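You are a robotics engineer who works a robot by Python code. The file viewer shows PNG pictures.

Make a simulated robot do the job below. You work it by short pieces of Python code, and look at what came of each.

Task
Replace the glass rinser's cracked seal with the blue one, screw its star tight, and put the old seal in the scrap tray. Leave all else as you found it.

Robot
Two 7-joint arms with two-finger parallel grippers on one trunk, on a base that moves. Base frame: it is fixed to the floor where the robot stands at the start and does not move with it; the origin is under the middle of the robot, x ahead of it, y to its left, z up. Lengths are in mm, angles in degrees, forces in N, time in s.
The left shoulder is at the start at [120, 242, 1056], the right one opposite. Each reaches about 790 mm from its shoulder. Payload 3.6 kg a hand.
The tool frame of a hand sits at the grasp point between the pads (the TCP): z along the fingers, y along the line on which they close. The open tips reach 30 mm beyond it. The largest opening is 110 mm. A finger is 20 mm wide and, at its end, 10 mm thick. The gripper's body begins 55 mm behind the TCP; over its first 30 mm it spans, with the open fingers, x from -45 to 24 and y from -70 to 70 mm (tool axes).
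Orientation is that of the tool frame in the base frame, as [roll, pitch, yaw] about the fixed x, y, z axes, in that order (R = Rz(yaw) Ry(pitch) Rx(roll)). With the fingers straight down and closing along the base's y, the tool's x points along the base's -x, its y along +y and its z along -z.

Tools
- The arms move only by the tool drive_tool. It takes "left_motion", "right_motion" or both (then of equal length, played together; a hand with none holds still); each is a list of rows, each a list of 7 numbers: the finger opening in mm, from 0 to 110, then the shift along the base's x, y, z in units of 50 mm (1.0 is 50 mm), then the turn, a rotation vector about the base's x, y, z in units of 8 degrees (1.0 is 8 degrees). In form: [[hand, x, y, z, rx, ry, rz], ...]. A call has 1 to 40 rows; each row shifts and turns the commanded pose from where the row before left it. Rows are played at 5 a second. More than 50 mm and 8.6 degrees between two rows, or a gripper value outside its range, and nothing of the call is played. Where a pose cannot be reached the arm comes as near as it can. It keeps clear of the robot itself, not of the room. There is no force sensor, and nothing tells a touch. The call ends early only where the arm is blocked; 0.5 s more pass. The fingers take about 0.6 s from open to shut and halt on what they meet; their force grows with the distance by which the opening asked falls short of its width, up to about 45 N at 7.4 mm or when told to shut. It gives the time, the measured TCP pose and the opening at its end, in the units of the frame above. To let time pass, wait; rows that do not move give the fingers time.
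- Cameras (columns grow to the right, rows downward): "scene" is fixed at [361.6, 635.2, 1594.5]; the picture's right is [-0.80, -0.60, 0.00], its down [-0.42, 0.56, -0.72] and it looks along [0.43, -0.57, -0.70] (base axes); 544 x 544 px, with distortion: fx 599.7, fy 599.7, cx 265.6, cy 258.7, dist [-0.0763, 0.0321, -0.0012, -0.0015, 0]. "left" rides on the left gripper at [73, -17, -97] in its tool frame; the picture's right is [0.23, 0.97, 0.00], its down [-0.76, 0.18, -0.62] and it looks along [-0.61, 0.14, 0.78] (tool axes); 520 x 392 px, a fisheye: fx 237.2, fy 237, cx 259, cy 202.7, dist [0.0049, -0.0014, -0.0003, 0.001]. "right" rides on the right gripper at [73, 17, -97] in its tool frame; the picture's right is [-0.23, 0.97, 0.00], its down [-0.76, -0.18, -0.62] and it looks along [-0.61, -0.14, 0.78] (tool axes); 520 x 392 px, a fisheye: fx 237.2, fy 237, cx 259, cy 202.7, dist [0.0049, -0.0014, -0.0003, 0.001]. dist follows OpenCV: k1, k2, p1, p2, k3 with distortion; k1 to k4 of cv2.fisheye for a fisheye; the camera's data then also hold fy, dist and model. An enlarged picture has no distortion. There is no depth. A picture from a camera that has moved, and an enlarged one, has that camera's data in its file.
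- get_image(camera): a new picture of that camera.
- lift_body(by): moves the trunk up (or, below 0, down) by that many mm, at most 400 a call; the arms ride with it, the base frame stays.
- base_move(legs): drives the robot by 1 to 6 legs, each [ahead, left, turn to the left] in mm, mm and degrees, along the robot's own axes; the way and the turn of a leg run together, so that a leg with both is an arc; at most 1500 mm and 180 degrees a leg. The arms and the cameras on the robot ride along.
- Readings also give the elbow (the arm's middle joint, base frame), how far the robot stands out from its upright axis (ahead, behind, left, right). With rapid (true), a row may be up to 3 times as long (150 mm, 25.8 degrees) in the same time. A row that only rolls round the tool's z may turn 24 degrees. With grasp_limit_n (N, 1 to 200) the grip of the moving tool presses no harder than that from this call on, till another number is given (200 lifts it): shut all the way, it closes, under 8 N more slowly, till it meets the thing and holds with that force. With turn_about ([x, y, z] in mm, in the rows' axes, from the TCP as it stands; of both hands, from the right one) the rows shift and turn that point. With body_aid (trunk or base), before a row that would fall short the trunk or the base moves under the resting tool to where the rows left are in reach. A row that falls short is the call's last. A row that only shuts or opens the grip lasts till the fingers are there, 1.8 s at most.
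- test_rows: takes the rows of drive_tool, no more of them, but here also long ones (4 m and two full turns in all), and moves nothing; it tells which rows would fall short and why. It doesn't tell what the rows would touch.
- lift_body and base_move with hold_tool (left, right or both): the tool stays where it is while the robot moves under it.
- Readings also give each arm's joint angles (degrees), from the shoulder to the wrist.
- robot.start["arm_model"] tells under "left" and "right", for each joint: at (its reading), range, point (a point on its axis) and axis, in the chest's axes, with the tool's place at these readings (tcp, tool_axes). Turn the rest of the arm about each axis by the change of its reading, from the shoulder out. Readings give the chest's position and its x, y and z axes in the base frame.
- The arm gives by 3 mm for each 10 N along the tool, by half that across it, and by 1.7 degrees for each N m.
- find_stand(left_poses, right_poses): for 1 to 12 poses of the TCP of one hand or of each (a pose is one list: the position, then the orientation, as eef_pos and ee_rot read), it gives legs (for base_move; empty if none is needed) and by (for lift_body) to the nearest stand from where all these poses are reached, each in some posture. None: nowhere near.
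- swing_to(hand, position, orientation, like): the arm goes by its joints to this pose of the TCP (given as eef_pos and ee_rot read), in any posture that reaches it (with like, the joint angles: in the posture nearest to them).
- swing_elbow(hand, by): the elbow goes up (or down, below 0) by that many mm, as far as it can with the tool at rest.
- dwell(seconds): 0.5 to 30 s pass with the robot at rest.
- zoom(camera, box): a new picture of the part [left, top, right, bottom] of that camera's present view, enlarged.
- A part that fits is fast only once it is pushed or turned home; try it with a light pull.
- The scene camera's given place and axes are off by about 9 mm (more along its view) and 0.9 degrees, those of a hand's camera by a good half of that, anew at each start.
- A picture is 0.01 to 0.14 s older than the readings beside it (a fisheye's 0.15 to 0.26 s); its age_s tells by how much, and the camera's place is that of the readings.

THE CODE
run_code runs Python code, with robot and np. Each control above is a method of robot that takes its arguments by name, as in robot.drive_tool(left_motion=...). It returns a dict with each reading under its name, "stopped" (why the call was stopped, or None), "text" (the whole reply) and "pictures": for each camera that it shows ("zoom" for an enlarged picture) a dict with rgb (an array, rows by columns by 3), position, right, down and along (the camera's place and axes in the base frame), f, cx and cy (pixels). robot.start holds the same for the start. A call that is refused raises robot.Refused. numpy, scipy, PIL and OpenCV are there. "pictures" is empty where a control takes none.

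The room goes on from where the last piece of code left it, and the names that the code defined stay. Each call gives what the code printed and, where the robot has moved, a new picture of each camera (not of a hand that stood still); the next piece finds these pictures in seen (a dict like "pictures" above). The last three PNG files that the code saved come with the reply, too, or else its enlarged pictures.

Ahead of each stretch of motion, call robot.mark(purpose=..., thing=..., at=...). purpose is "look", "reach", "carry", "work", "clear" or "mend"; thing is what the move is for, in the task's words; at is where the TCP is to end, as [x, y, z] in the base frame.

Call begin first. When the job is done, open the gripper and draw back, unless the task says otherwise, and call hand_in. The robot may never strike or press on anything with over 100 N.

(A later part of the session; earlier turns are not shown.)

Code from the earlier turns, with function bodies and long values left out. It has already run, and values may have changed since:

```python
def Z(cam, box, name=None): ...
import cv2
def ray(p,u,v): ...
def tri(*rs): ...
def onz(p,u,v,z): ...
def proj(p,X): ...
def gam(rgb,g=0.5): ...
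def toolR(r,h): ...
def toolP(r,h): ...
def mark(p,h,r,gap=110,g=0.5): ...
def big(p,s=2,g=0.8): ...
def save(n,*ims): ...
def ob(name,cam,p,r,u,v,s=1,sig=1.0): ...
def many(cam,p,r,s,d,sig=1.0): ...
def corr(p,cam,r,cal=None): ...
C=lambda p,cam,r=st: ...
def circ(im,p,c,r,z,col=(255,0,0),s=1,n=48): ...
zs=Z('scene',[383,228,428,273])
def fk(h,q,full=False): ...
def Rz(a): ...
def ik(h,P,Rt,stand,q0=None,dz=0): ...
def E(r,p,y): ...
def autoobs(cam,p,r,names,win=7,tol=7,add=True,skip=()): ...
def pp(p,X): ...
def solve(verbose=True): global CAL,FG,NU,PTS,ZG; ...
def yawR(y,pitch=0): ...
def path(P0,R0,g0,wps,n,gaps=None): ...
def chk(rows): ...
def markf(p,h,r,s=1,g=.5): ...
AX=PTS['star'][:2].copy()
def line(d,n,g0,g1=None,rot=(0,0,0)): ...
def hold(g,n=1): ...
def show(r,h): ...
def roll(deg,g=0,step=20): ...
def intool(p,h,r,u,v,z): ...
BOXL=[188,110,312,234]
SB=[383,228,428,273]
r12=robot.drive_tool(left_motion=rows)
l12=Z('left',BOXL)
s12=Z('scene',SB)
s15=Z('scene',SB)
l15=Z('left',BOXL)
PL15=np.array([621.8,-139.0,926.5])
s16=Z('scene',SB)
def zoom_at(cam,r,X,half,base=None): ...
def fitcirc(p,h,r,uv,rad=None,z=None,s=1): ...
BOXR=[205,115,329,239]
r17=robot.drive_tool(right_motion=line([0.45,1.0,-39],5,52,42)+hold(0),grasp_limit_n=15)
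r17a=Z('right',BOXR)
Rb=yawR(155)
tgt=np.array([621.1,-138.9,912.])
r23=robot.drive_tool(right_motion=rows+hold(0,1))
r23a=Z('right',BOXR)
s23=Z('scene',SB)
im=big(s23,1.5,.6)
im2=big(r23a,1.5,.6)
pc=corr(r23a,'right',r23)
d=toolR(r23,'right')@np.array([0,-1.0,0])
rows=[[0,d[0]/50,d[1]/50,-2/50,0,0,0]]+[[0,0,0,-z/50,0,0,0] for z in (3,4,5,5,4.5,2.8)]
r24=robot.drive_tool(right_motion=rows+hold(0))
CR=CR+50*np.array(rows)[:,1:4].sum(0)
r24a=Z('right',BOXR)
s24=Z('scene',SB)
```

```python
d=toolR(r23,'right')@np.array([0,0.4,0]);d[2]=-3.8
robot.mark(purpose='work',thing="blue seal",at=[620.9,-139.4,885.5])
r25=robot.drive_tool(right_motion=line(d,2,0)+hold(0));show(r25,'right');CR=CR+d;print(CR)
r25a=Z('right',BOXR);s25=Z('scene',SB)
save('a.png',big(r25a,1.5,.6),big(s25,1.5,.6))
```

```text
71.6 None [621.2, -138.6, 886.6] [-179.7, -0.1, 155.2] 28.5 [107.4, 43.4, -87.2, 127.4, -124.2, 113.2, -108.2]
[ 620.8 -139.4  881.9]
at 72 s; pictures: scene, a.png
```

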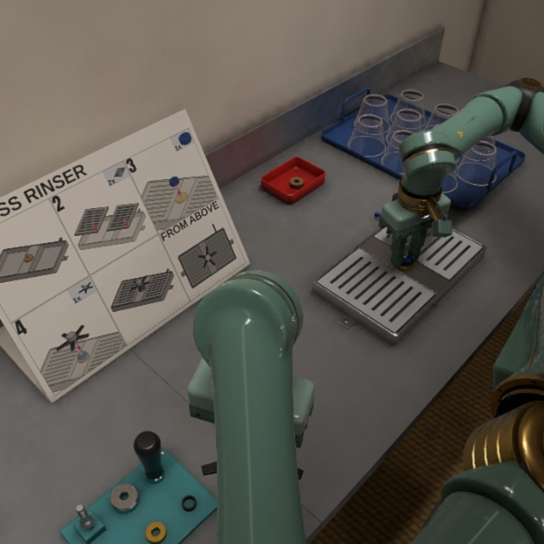

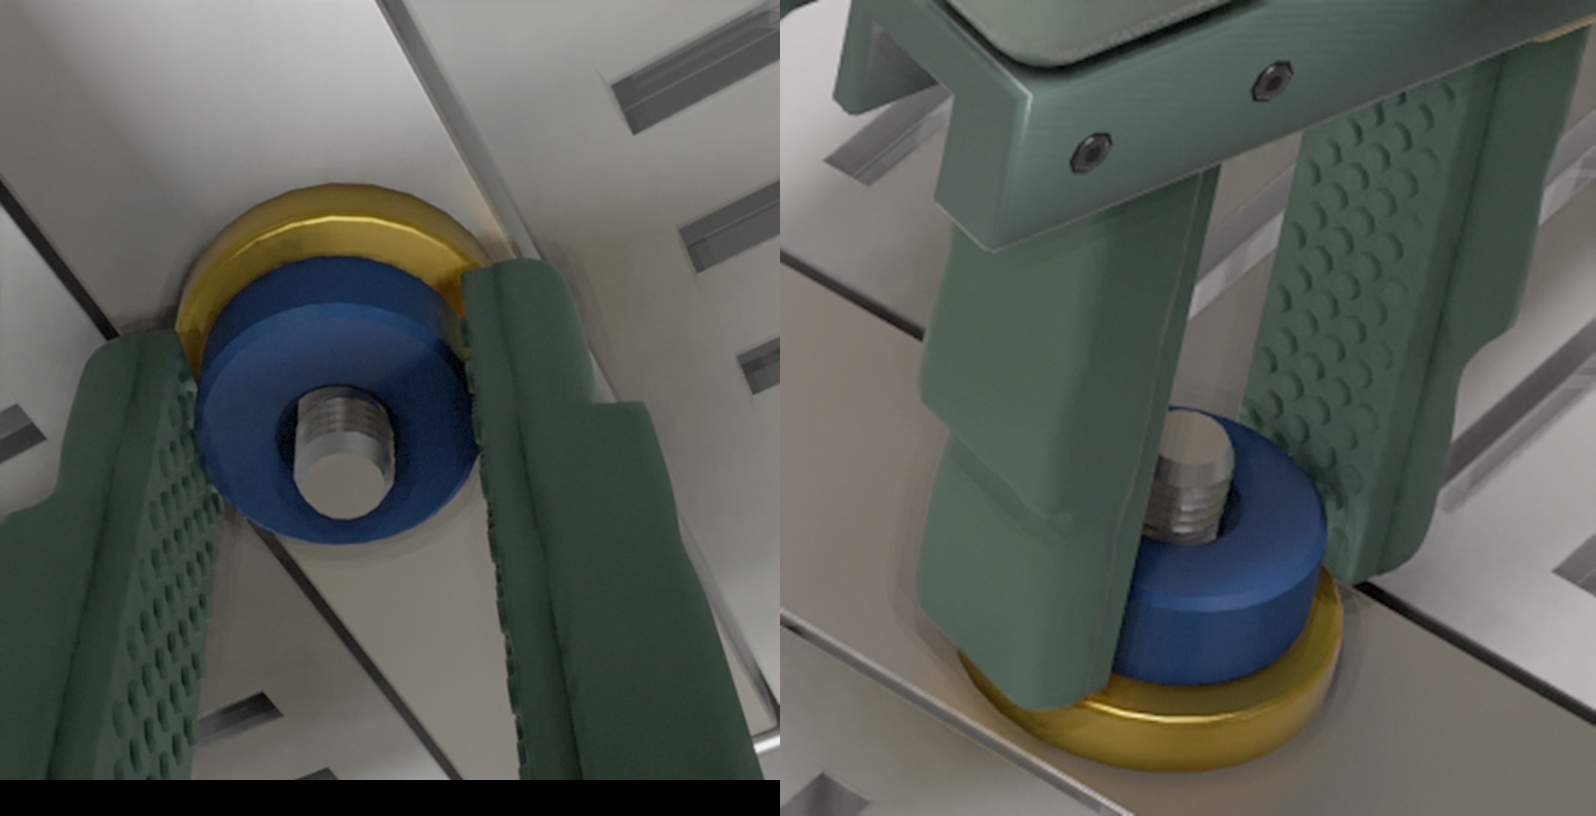

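```python
robot.mark(purpose='clear',thing="blue seal",at=[570,-364,1034])
r26=robot.drive_tool(right_motion=[[0,0,0,3.5/50,0,0,0]]+hold(44));CR=CR+[0,0,3.5]
Rrows=[[44,0,0,6/50,0,0,0],[44,0,0,14/50,0,0,0]]+path(CR+[0,0,20],Rb,44,([[618,-150,940],[595,-260,1005],[570,-364,1034]],yawR(150)),10,60)
Rrows+=hold(60,22-len(Rrows))
Lrows=hold(0,3)+path([560,385,1030],np.eye(3),0,([[600,80,1015],[620,-122,965],PL15],np.eye(3)),18,0)+hold(0)
print(chk(Lrows),chk(Rrows),robot.test_rows(left_motion=Lrows,right_motion=Rrows)['text'])
PL=np.array([560,385,1030])+50*np.cumsum(np.array(Lrows)[:,1:4],0);PR=CR+50*np.cumsum(np.array(Rrows)[:,1:4],0)
print(np.linalg.norm((PL-PR)[:,:2],axis=1))
s26=Z('scene',SB);save('b.png',big(s16,1,.6),big(s26,1,.6))
```

```text
max step 45.2 mm 0.0 deg max step 41.2 mm 0.6 deg every row is in reach
[528.  528.  530.9 524.4 521.6 526.2 533.4 534.9 530.1 518.9 500.  472.6 431.1 386.9 343.7 305.9 276.2 255.4 242.7 235.2 230.9 230.9]
at 72 s; pictures: scene, right, b.png
```

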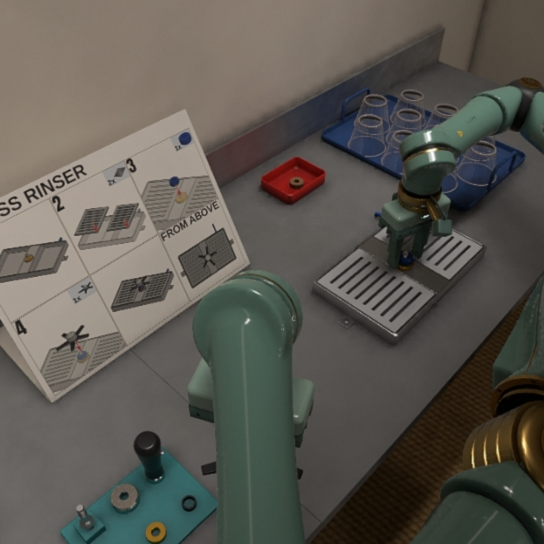

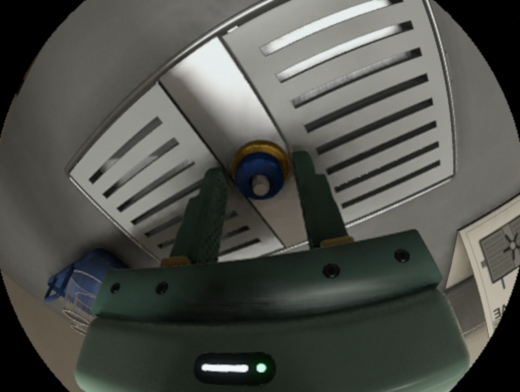

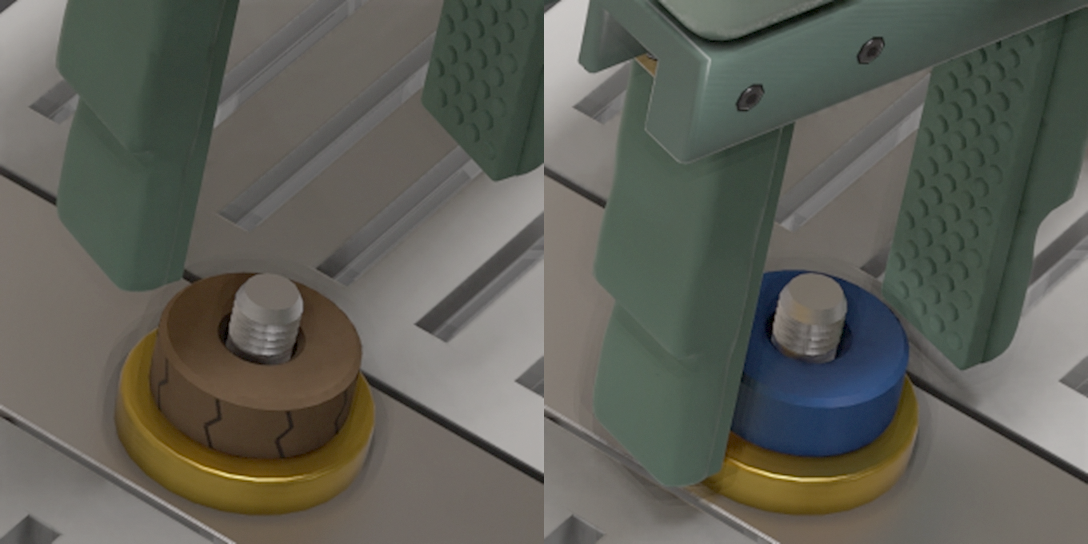

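```python
robot.mark(purpose='carry',thing="glass rinser's star",at=[621.8,-139,917])
r27=robot.drive_tool(left_motion=Lrows,right_motion=Rrows);show(r27,'left');show(r27,'right')
s27=Z('scene',SB);l27=Z('left',BOXL)
save('a.png',big(s15,1.5,.55),big(s27,1.5,.55));save('b.png',big(l15,1.5,.6),big(l27,1.5,.6))
```

```text
77.6 None [620.8, -139.9, 927.7] [-179.6, 0.1, 108.8] 28.6 [107.6, -15.0, -79.5, 78.6, -134.1, 124.2, 159.0]
77.6 None [569.0, -364.6, 1035.8] [179.9, -0.2, 150.1] 60.2 [142.3, 82.6, -92.3, 124.1, -129.1, 151.8, -166.6]
at 78 s; pictures: scene, right, left, a.png, b.png
```

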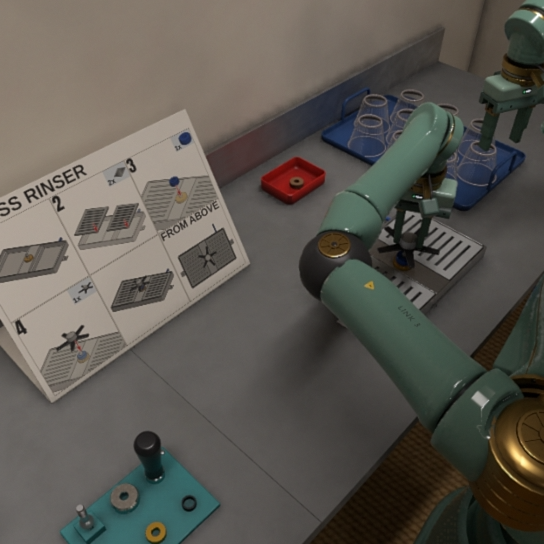

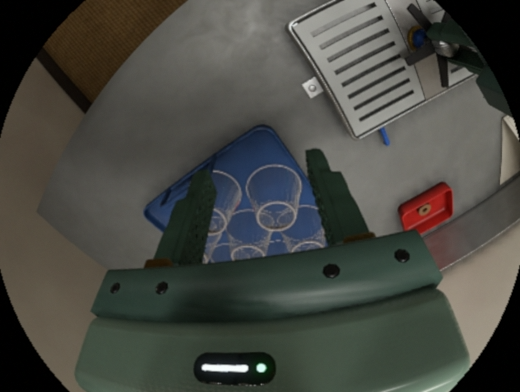

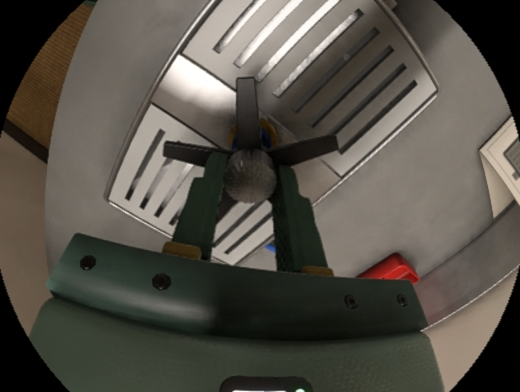

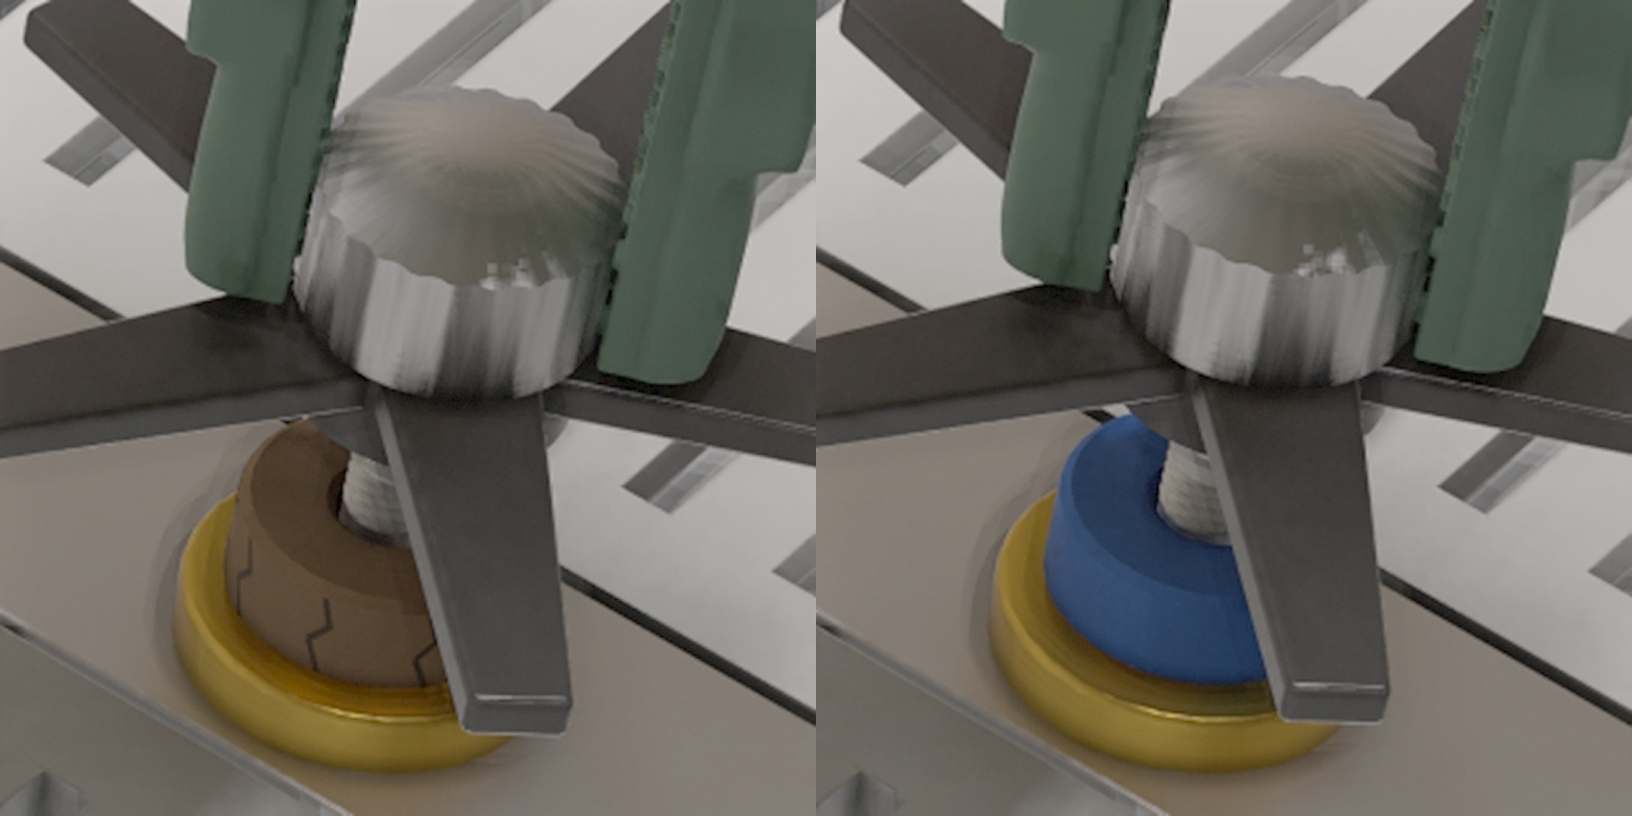

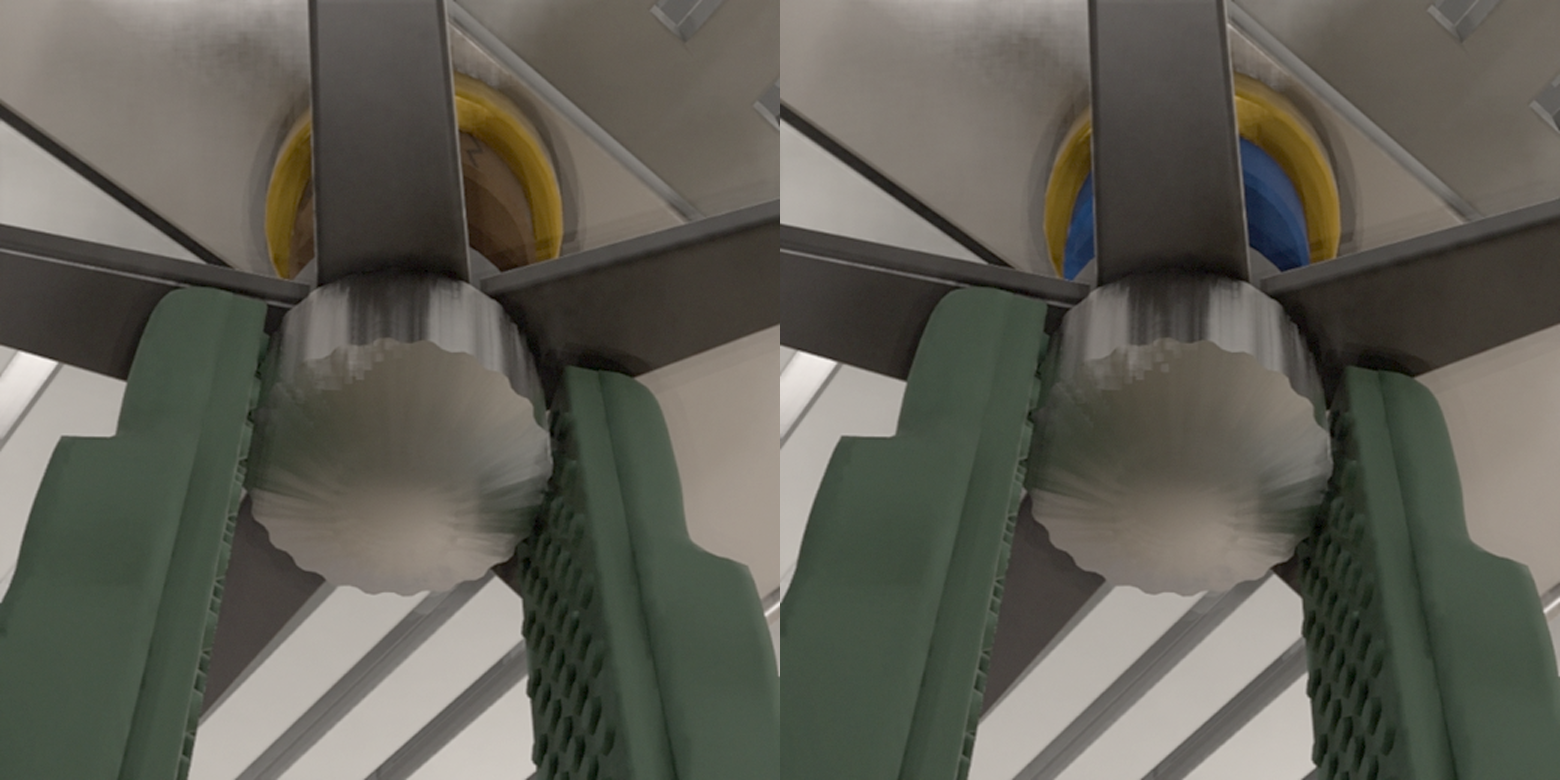

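```python
r27s=zoom_at('right',r27,[*AX,885],18)
ims=[]
for p,r,zz,ztop in ((l12,r12,914.85,896.95),(l27,r27,927.8,908.6)):
    im=big(p,1.5,.6);pc=corr(p,'left',r);P=toolP(r,'left');T=toolR(r,'left')
    for c in ([1.0,-1.5],):
        a=np.linspace(0,2*np.pi,72)
        for rad,z,col in ((15,zz-ztop,(255,0,0)),(19,zz-846.7,(0,255,0)),(18.3,zz-853.3,(0,255,255))):
            X=P+np.stack([c[0]+rad*np.cos(a),c[1]+rad*np.sin(a),z+0*a],1)@T.T
            for u,v in proj(pc,X): cv2.circle(im,(int(((u+.5)*1.5-.5)*16),int(((v+.5)*1.5-.5)*16)),16,col,-1,cv2.LINE_AA,4)
    ims.append(im)
save('a.png',*[cv2.resize(i[50:620,200:620],None,fx=1.9,fy=1.9,interpolation=cv2.INTER_CUBIC) for i in ims]);save('b.png',big(r27s,1.5,.6))
```

```text
at 78 s; pictures: a.png, b.png
```

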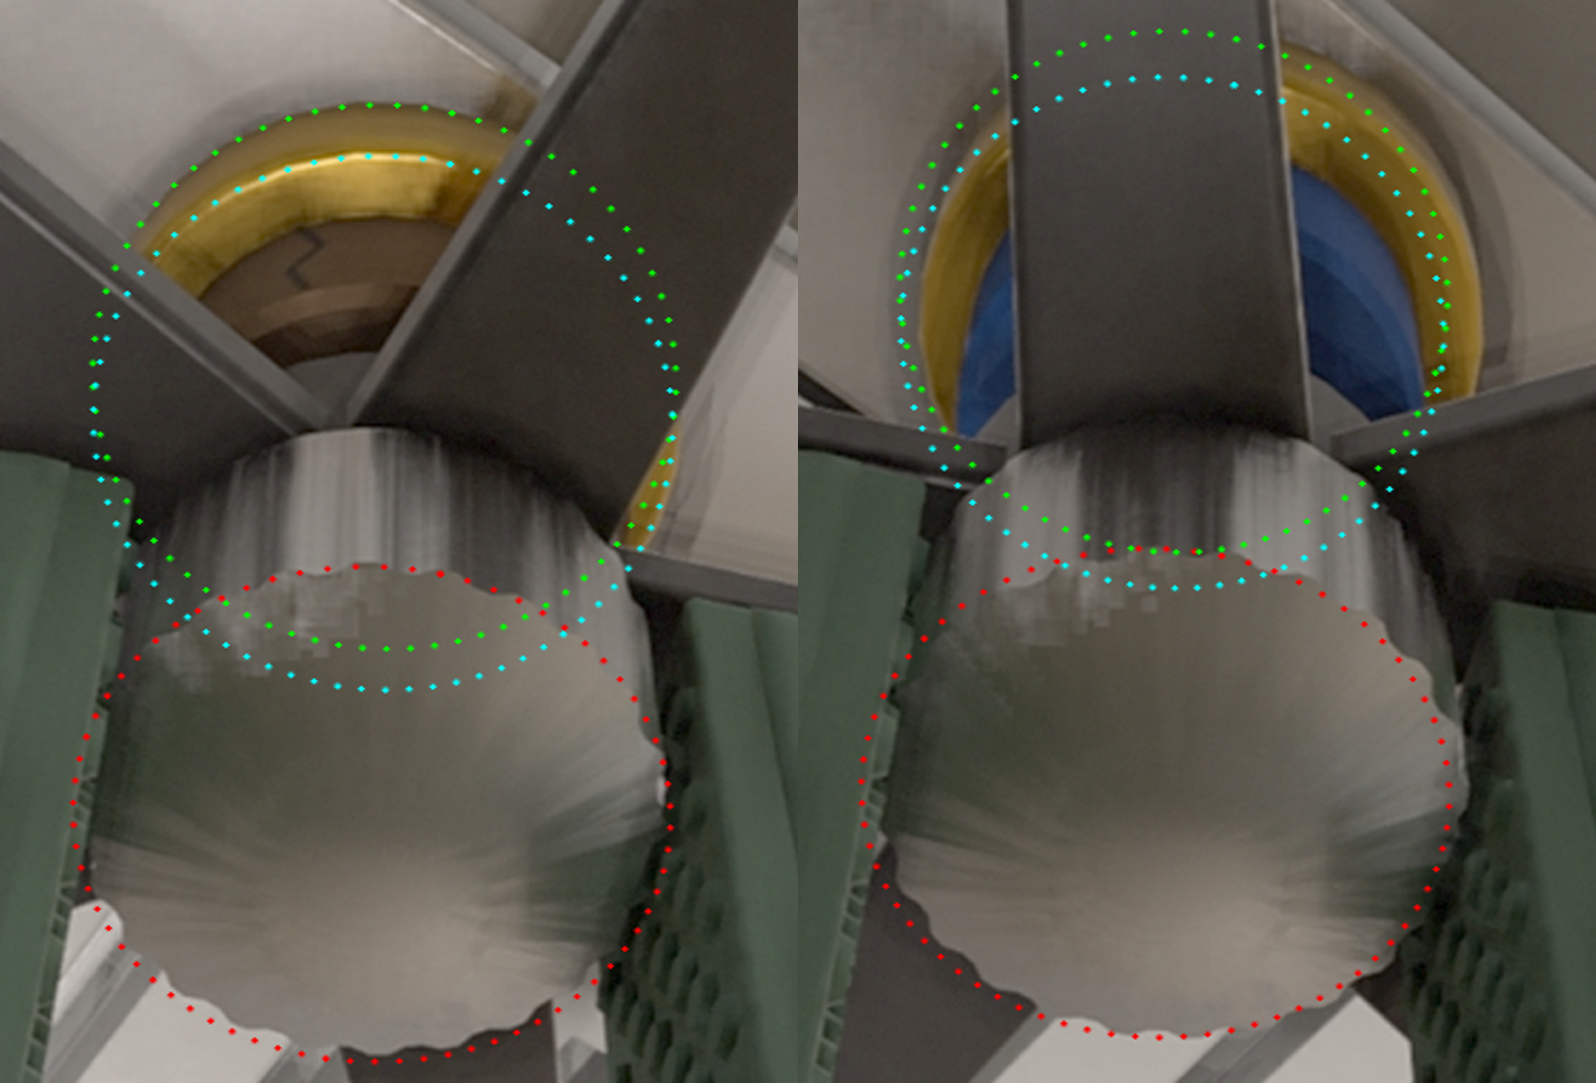

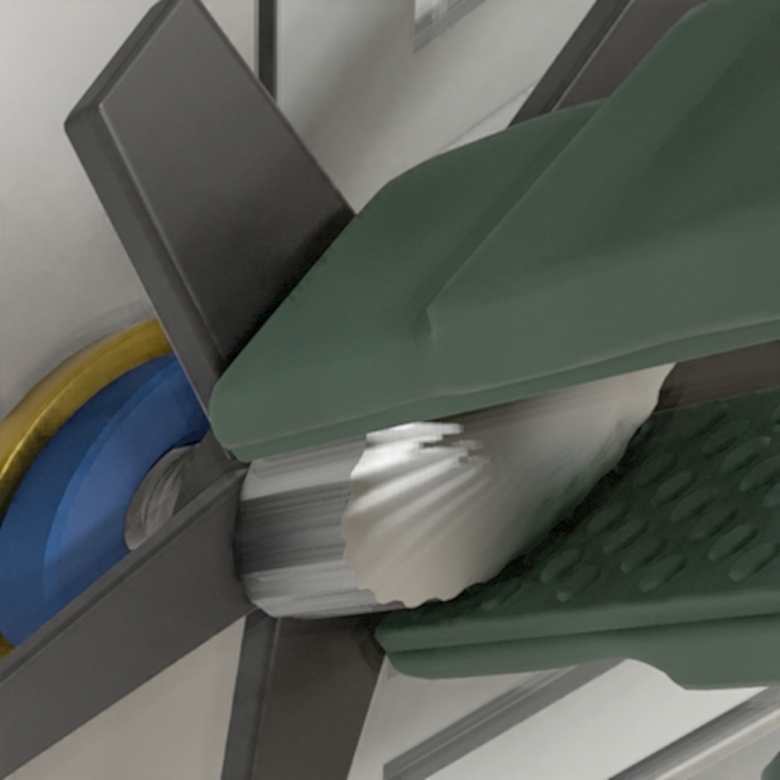

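```python
rows=[[0,0.83/50,0.25/50,-2/50,0,0,0]]+[[0,0,0,-z/50,0,0,0] for z in (3,3,3,2)]+hold(0)
robot.mark(purpose='carry',thing="glass rinser's star",at=[622,-139,916.5])
r28=robot.drive_tool(left_motion=rows);show(r28,'left')
s28=Z('scene',SB);l28=Z('left',BOXL)
save('a.png',big(s12,1.5,.55),big(s28,1.5,.55));save('b.png',big(l27,1,.6),big(l28,1,.6))
```

```text
78.9 None [621.9, -140.2, 916.1] [-179.9, 0.2, 108.8] 28.6 [106.1, -14.8, -80.3, 79.0, -134.8, 123.2, 159.6]
at 79 s; pictures: scene, left, a.png, b.png
```

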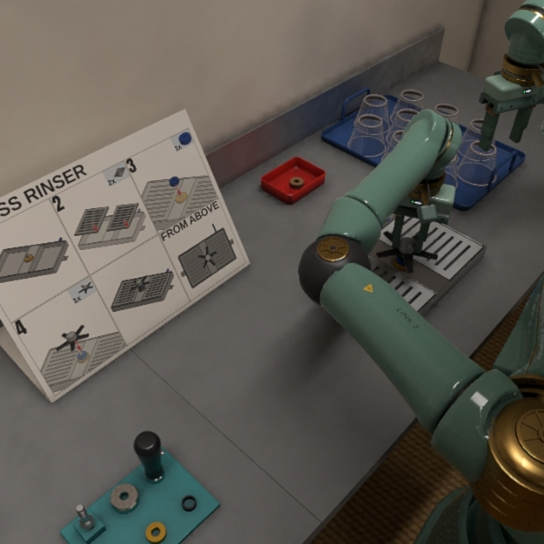

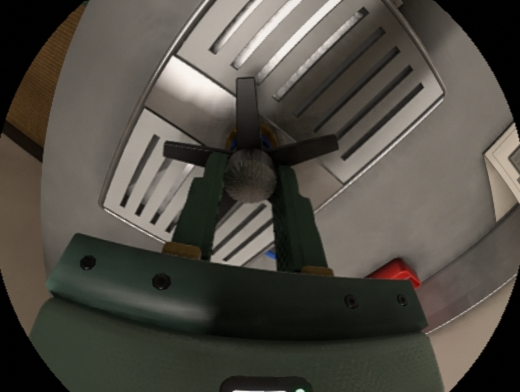

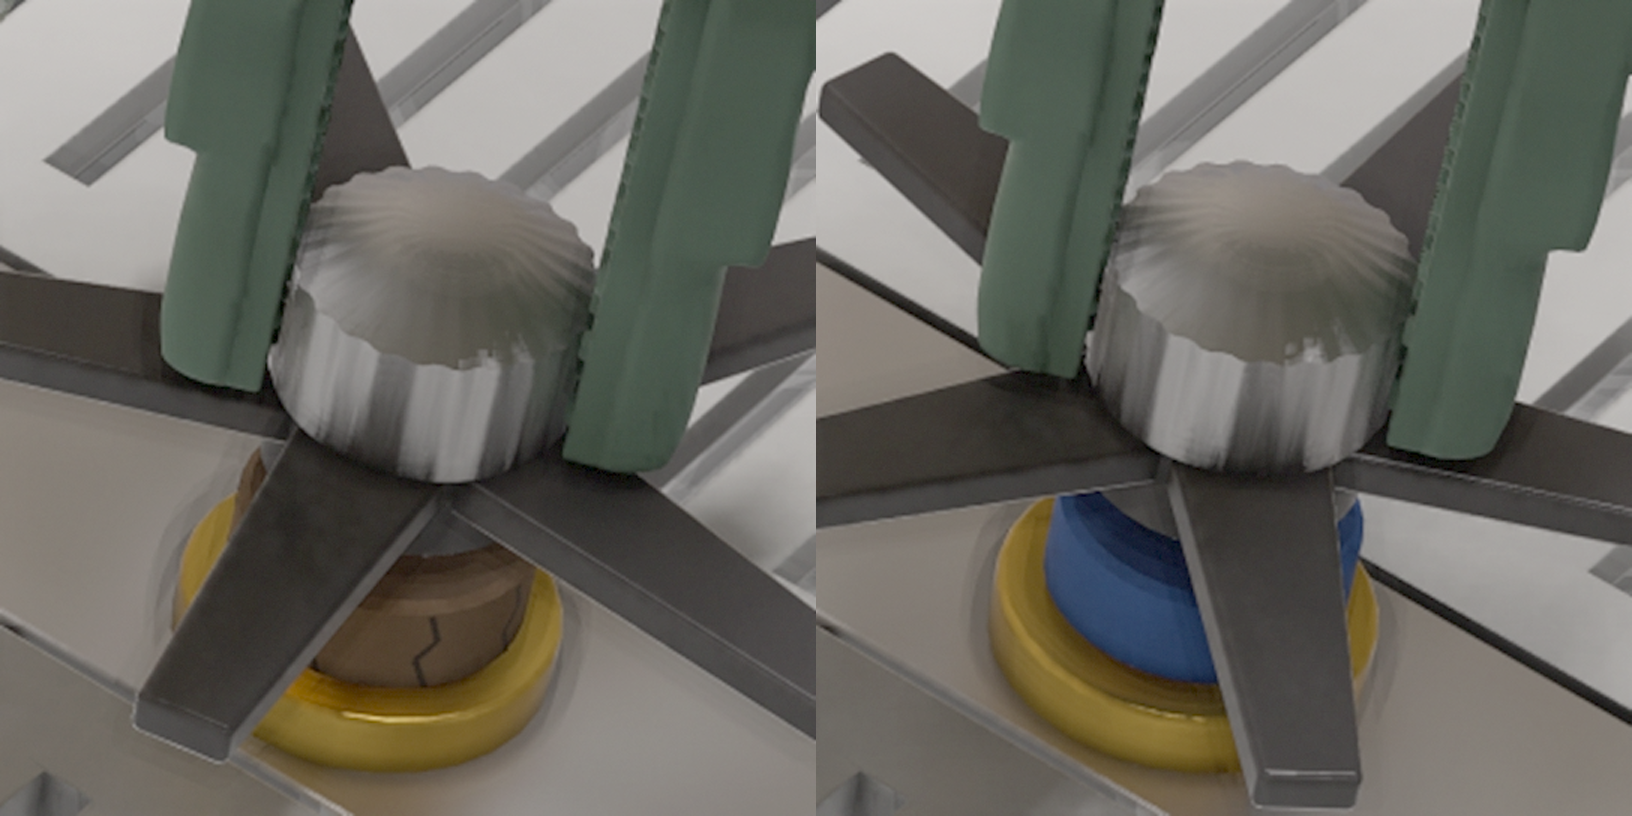

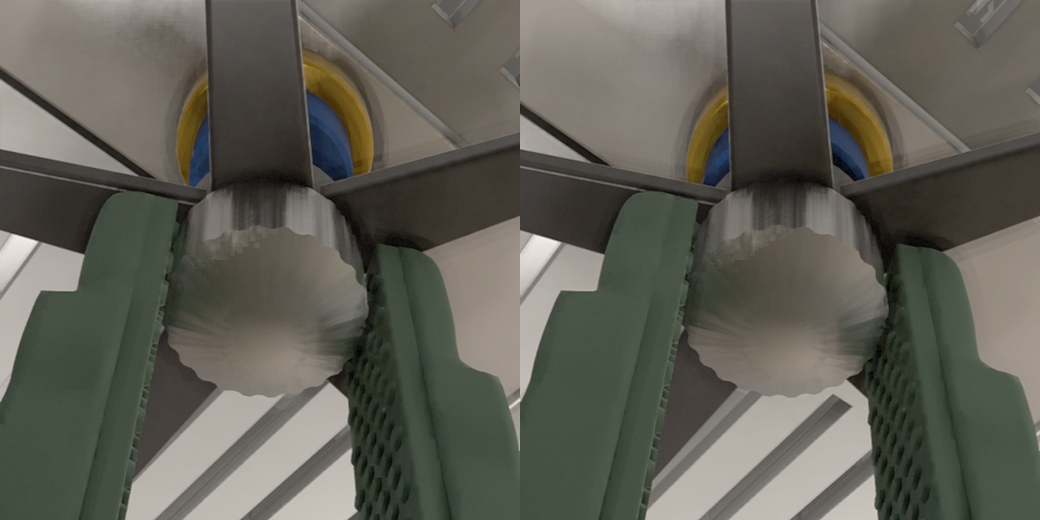

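```python
rows=[[0,0,0,0,0,0,-1.0]]+[[0,0,0,0,0,0,-14/8]]+[[0,0,0,0,0,0,-21.5/8]]*14+[[0,0,0,0,0,0,-1.0]]
print(np.array(rows)[:,6].sum()*8,robot.test_rows(left_motion=rows)['text'])
robot.mark(purpose='work',thing="glass rinser's star",at=[621.8,-139,915.3])
r29=robot.drive_tool(left_motion=rows);show(r29,'left');CLz=913.5
s29=Z('scene',SB);l29=Z('left',BOXL)
save('a.png',big(s28,1.5,.55),big(s29,1.5,.55));save('b.png',big(l28,1,.6),big(l29,1,.6))
```

```text
-331.0 every row is in reach
82.7 None [622.8, -139.0, 915.0] [-180.0, 0.4, 137.5] 28.6 [124.9, -14.9, -100.1, 79.1, -97.7, 94.7, -160.6]
at 83 s; pictures: scene, left, a.png, b.png
```

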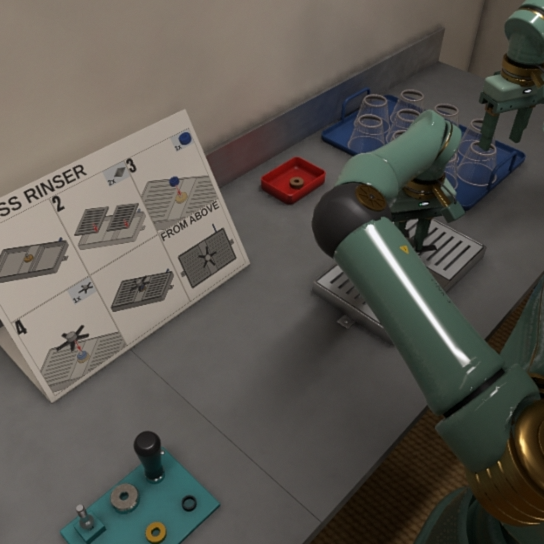

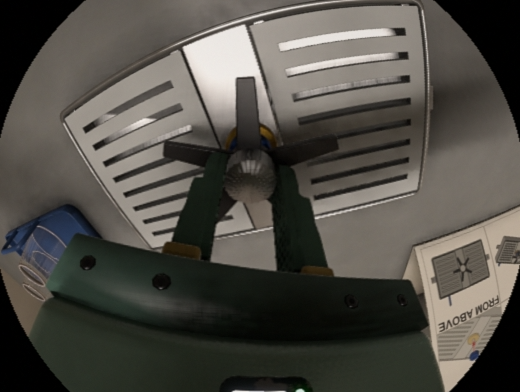

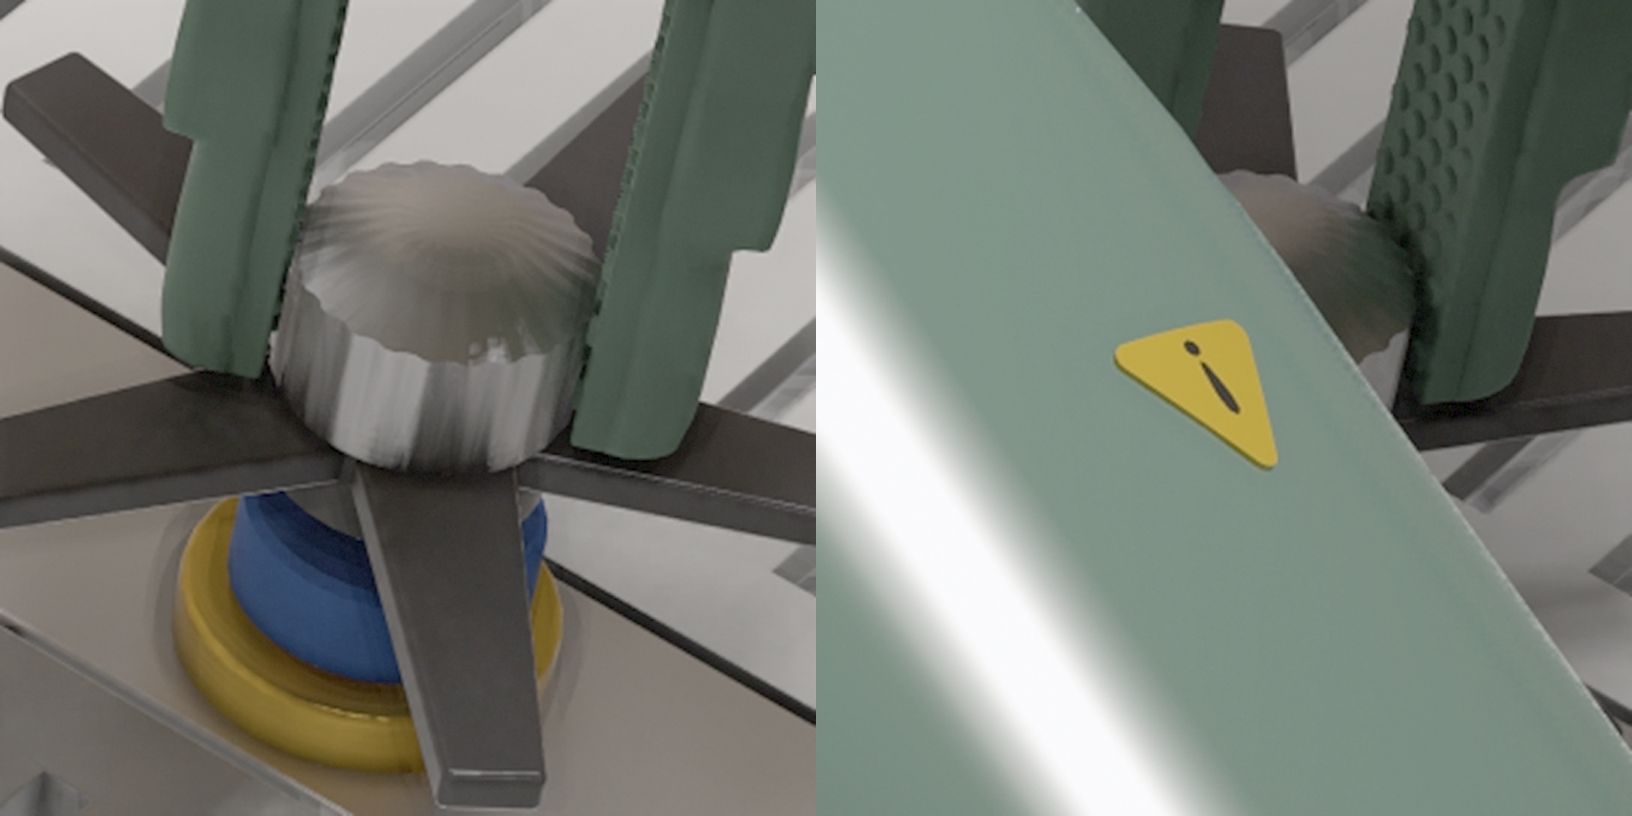

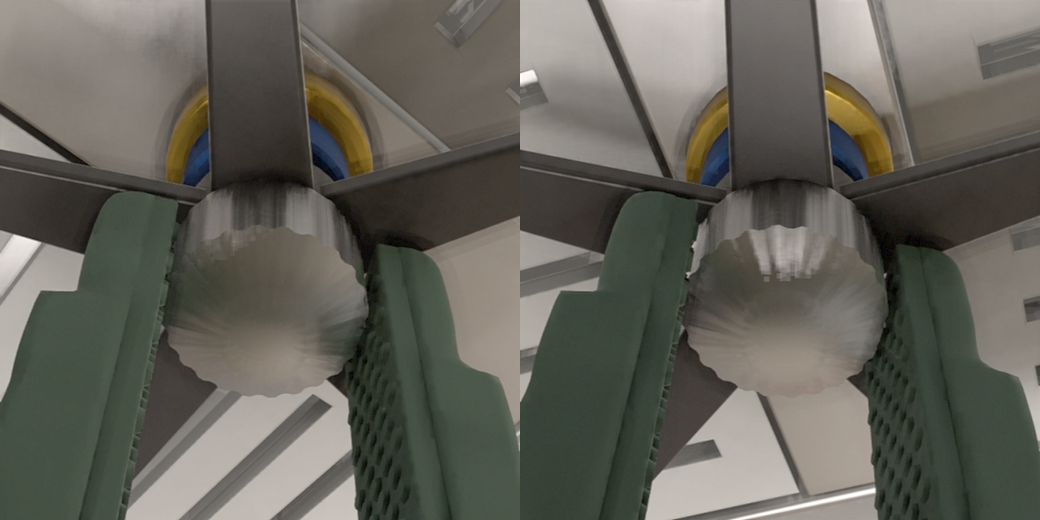

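```python
def stroke(deg=330,dz=-1.4):
    n=int(np.ceil((deg-16)/22.5));a=(deg-16)/n
    return [[0,0,0,dz/100,0,0,-1.0]]+[[0,0,0,0,0,0,-a/8]]*n+[[0,0,0,dz/100,0,0,-1.0]]
robot.mark(purpose='work',thing="glass rinser's star",at=[621.8,-139,912])
ims=[];sims=[]
for k in range(2):
    pre=[[0,0,0,1.0/50,0,0,0]] if k==0 else []
    ra=robot.drive_tool(left_motion=pre+hold(42)+roll(330,42,23)+hold(0));show(ra,'left')
    la=Z('left',BOXL);sa=Z('scene',SB)
    assert ra['stopped'] is None and 26<ra['left_finger_gap']<31
    rb=robot.drive_tool(left_motion=stroke());show(rb,'left');lb=Z('left',BOXL)
    ims+=[big(la,.75,.6),big(lb,.75,.6)];sims.append(big(sa,1.5,.55))
    assert rb['stopped'] is None
save('a.png',*ims);save('b.png',*sims)
```

```text
87.3 None [622.0, -139.5, 915.4] [-179.7, 0.1, 107.9] 28.6 [106.4, -14.8, -80.9, 78.8, -133.8, 122.4, 159.1]
90.9 None [621.7, -138.7, 913.0] [-179.8, 0.4, 137.7] 28.6 [125.7, -14.9, -100.6, 79.2, -96.6, 93.9, -160.3]
95.6 None [621.5, -139.0, 913.5] [180.0, 0.0, 107.8] 28.6 [107.4, -14.6, -82.3, 78.9, -131.6, 120.4, 160.2]
99.2 None [621.7, -140.6, 912.7] [179.9, 0.2, 137.6] 28.6 [126.7, -14.9, -100.1, 79.6, -96.6, 94.5, -160.2]
at 99 s; pictures: scene, a.png, b.png
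```

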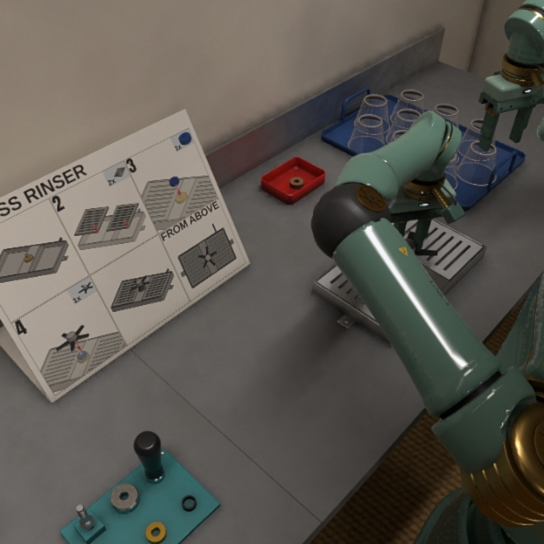

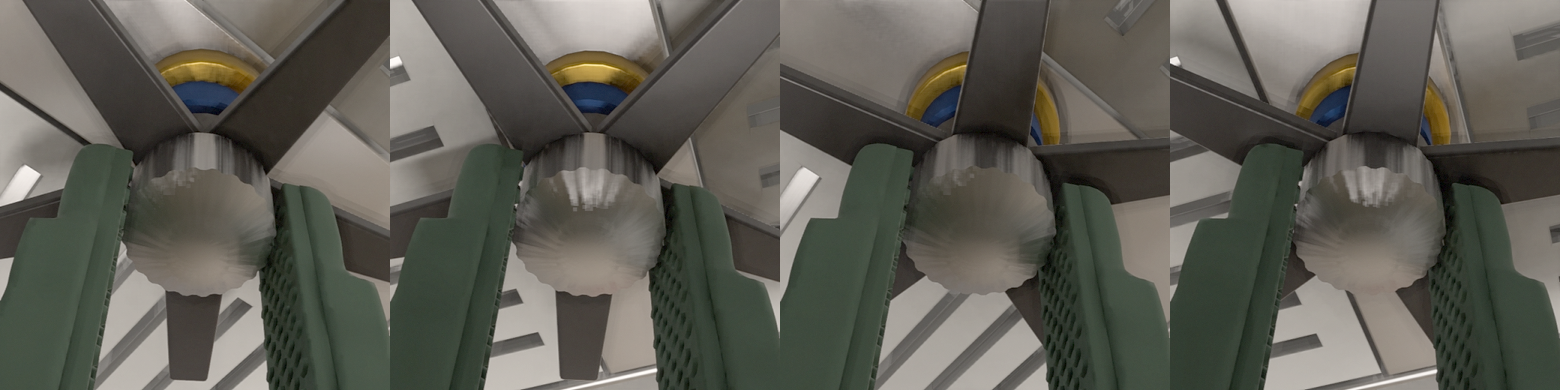

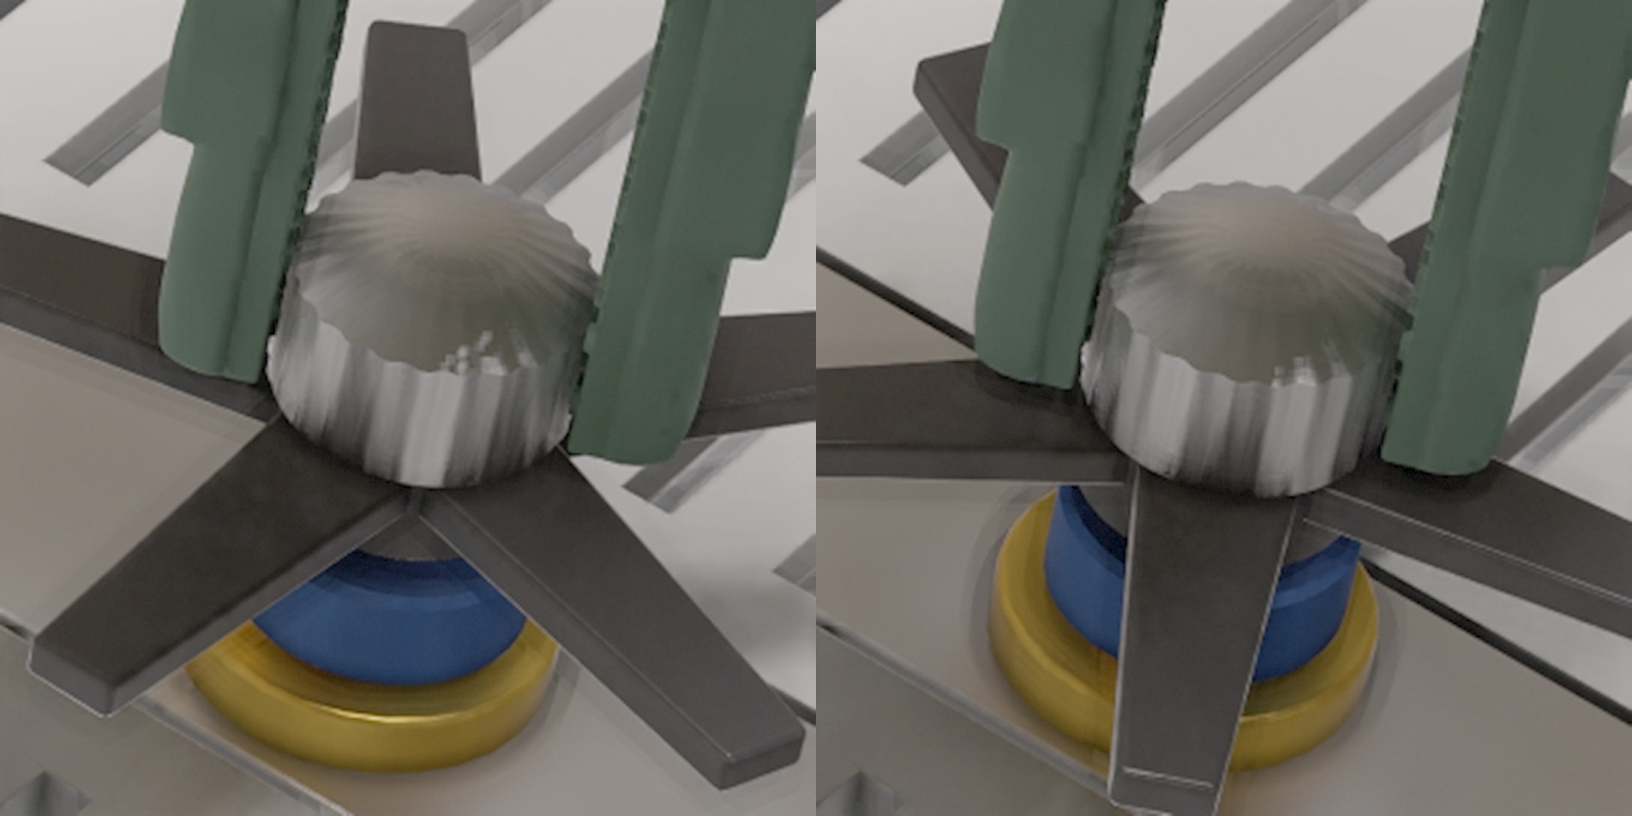

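```python
robot.mark(purpose='work',thing="glass rinser's star",at=[621.8,-139,910])
ra=robot.drive_tool(left_motion=hold(42)+roll(330,42,23)[:-1]+line([0,0,-1.2],1,42,rot=[0,0,roll(330,42,23)[-1][6]*8*0+8])+line([0,0,0],1,42,rot=[0,0,roll(330,42,23)[-1][6]*8-8])+hold(0));show(ra,'left')
la=Z('left',BOXL);sa=Z('scene',SB)
assert ra['stopped'] is None and 26<ra['left_finger_gap']<31
rb=robot.drive_tool(left_motion=stroke());show(rb,'left');lb=Z('left',BOXL)
save('a.png',big(la,1,.6),big(lb,1,.6));save('b.png',big(zs,1.5,.55),big(sa,1.5,.55))
```

```text
103.9 None [623.1, -138.7, 910.5] [-180.0, 0.1, 107.7] 28.6 [110.5, -14.3, -85.2, 79.3, -125.4, 115.6, 163.0]
107.5 None [621.6, -139.1, 910.3] [179.9, 0.4, 137.6] 28.6 [127.3, -15.1, -101.2, 79.7, -95.0, 93.0, -159.8]
at 107 s; pictures: scene, left, a.png, b.png
```

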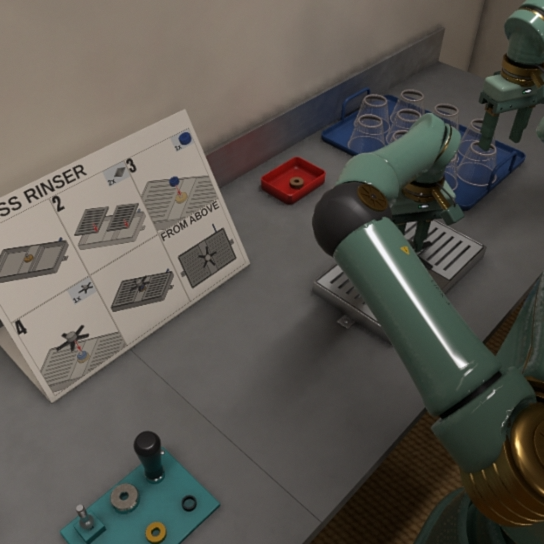

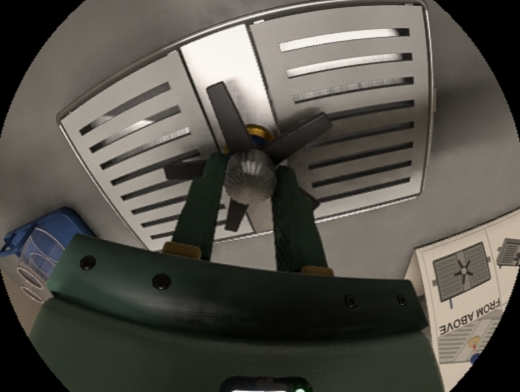

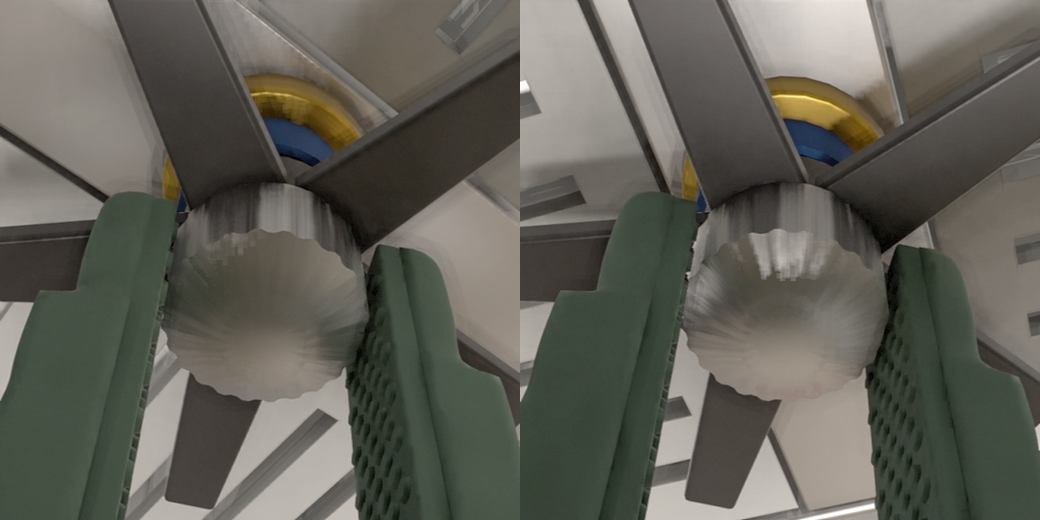

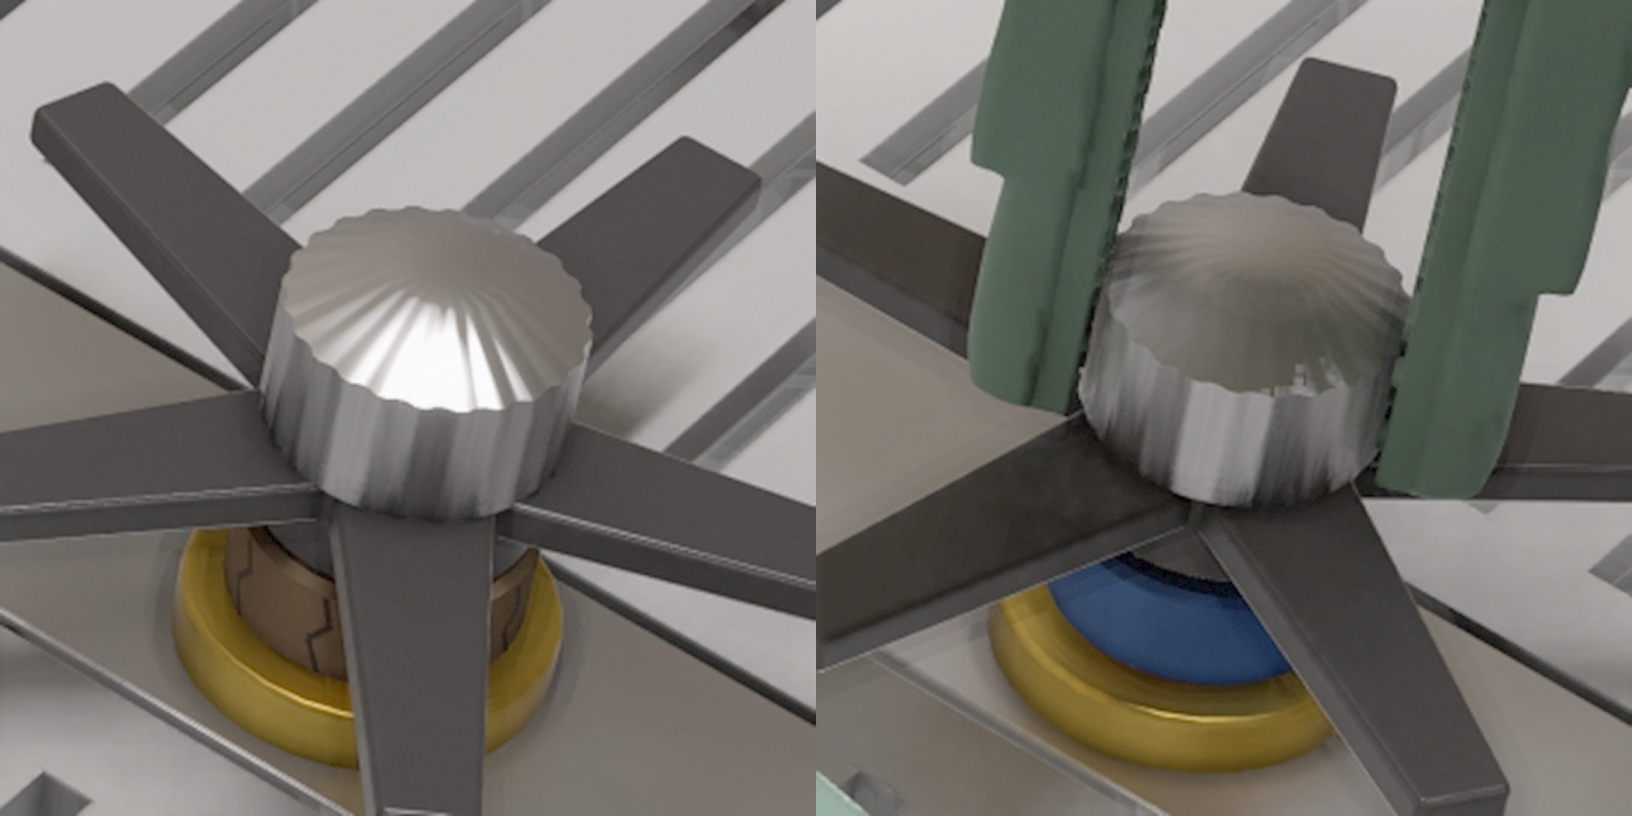

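```python
robot.mark(purpose='work',thing="glass rinser's star",at=[621.8,-139,909.5])
r31=robot.drive_tool(left_motion=hold(42)+roll(230,42,23)+hold(0));show(r31,'left')
l31=Z('left',BOXL)
assert r31['stopped'] is None and 26<r31['left_finger_gap']<31
rows=[[0,0,0,0,0,0,-a/8] for a in (10,20,20,18,14,10,8,6,6,6,4)]+hold(0)
r32=robot.drive_tool(left_motion=rows);show(r32,'left');print('asked',np.array(rows)[:,6].sum()*8)
l32=Z('left',BOXL);s32=Z('scene',SB)
save('a.png',big(l31,1.5,.6),big(l32,1.5,.6));save('b.png',big(zs,1.5,.55),big(s32,1.5,.55))
```

```text
111.2 None [621.2, -137.4, 909.8] [179.9, 0.3, 7.8] 28.2 [118.3, -14.1, -92.5, 79.5, -110.7, 104.8, 67.7]
113.8 None [621.8, -139.2, 908.8] [179.9, 0.4, -113.7] 28.1 [124.5, -14.9, -98.2, 79.3, -100.6, 97.7, -52.0]
asked -122.0
at 114 s; pictures: scene, left, a.png, b.png
```

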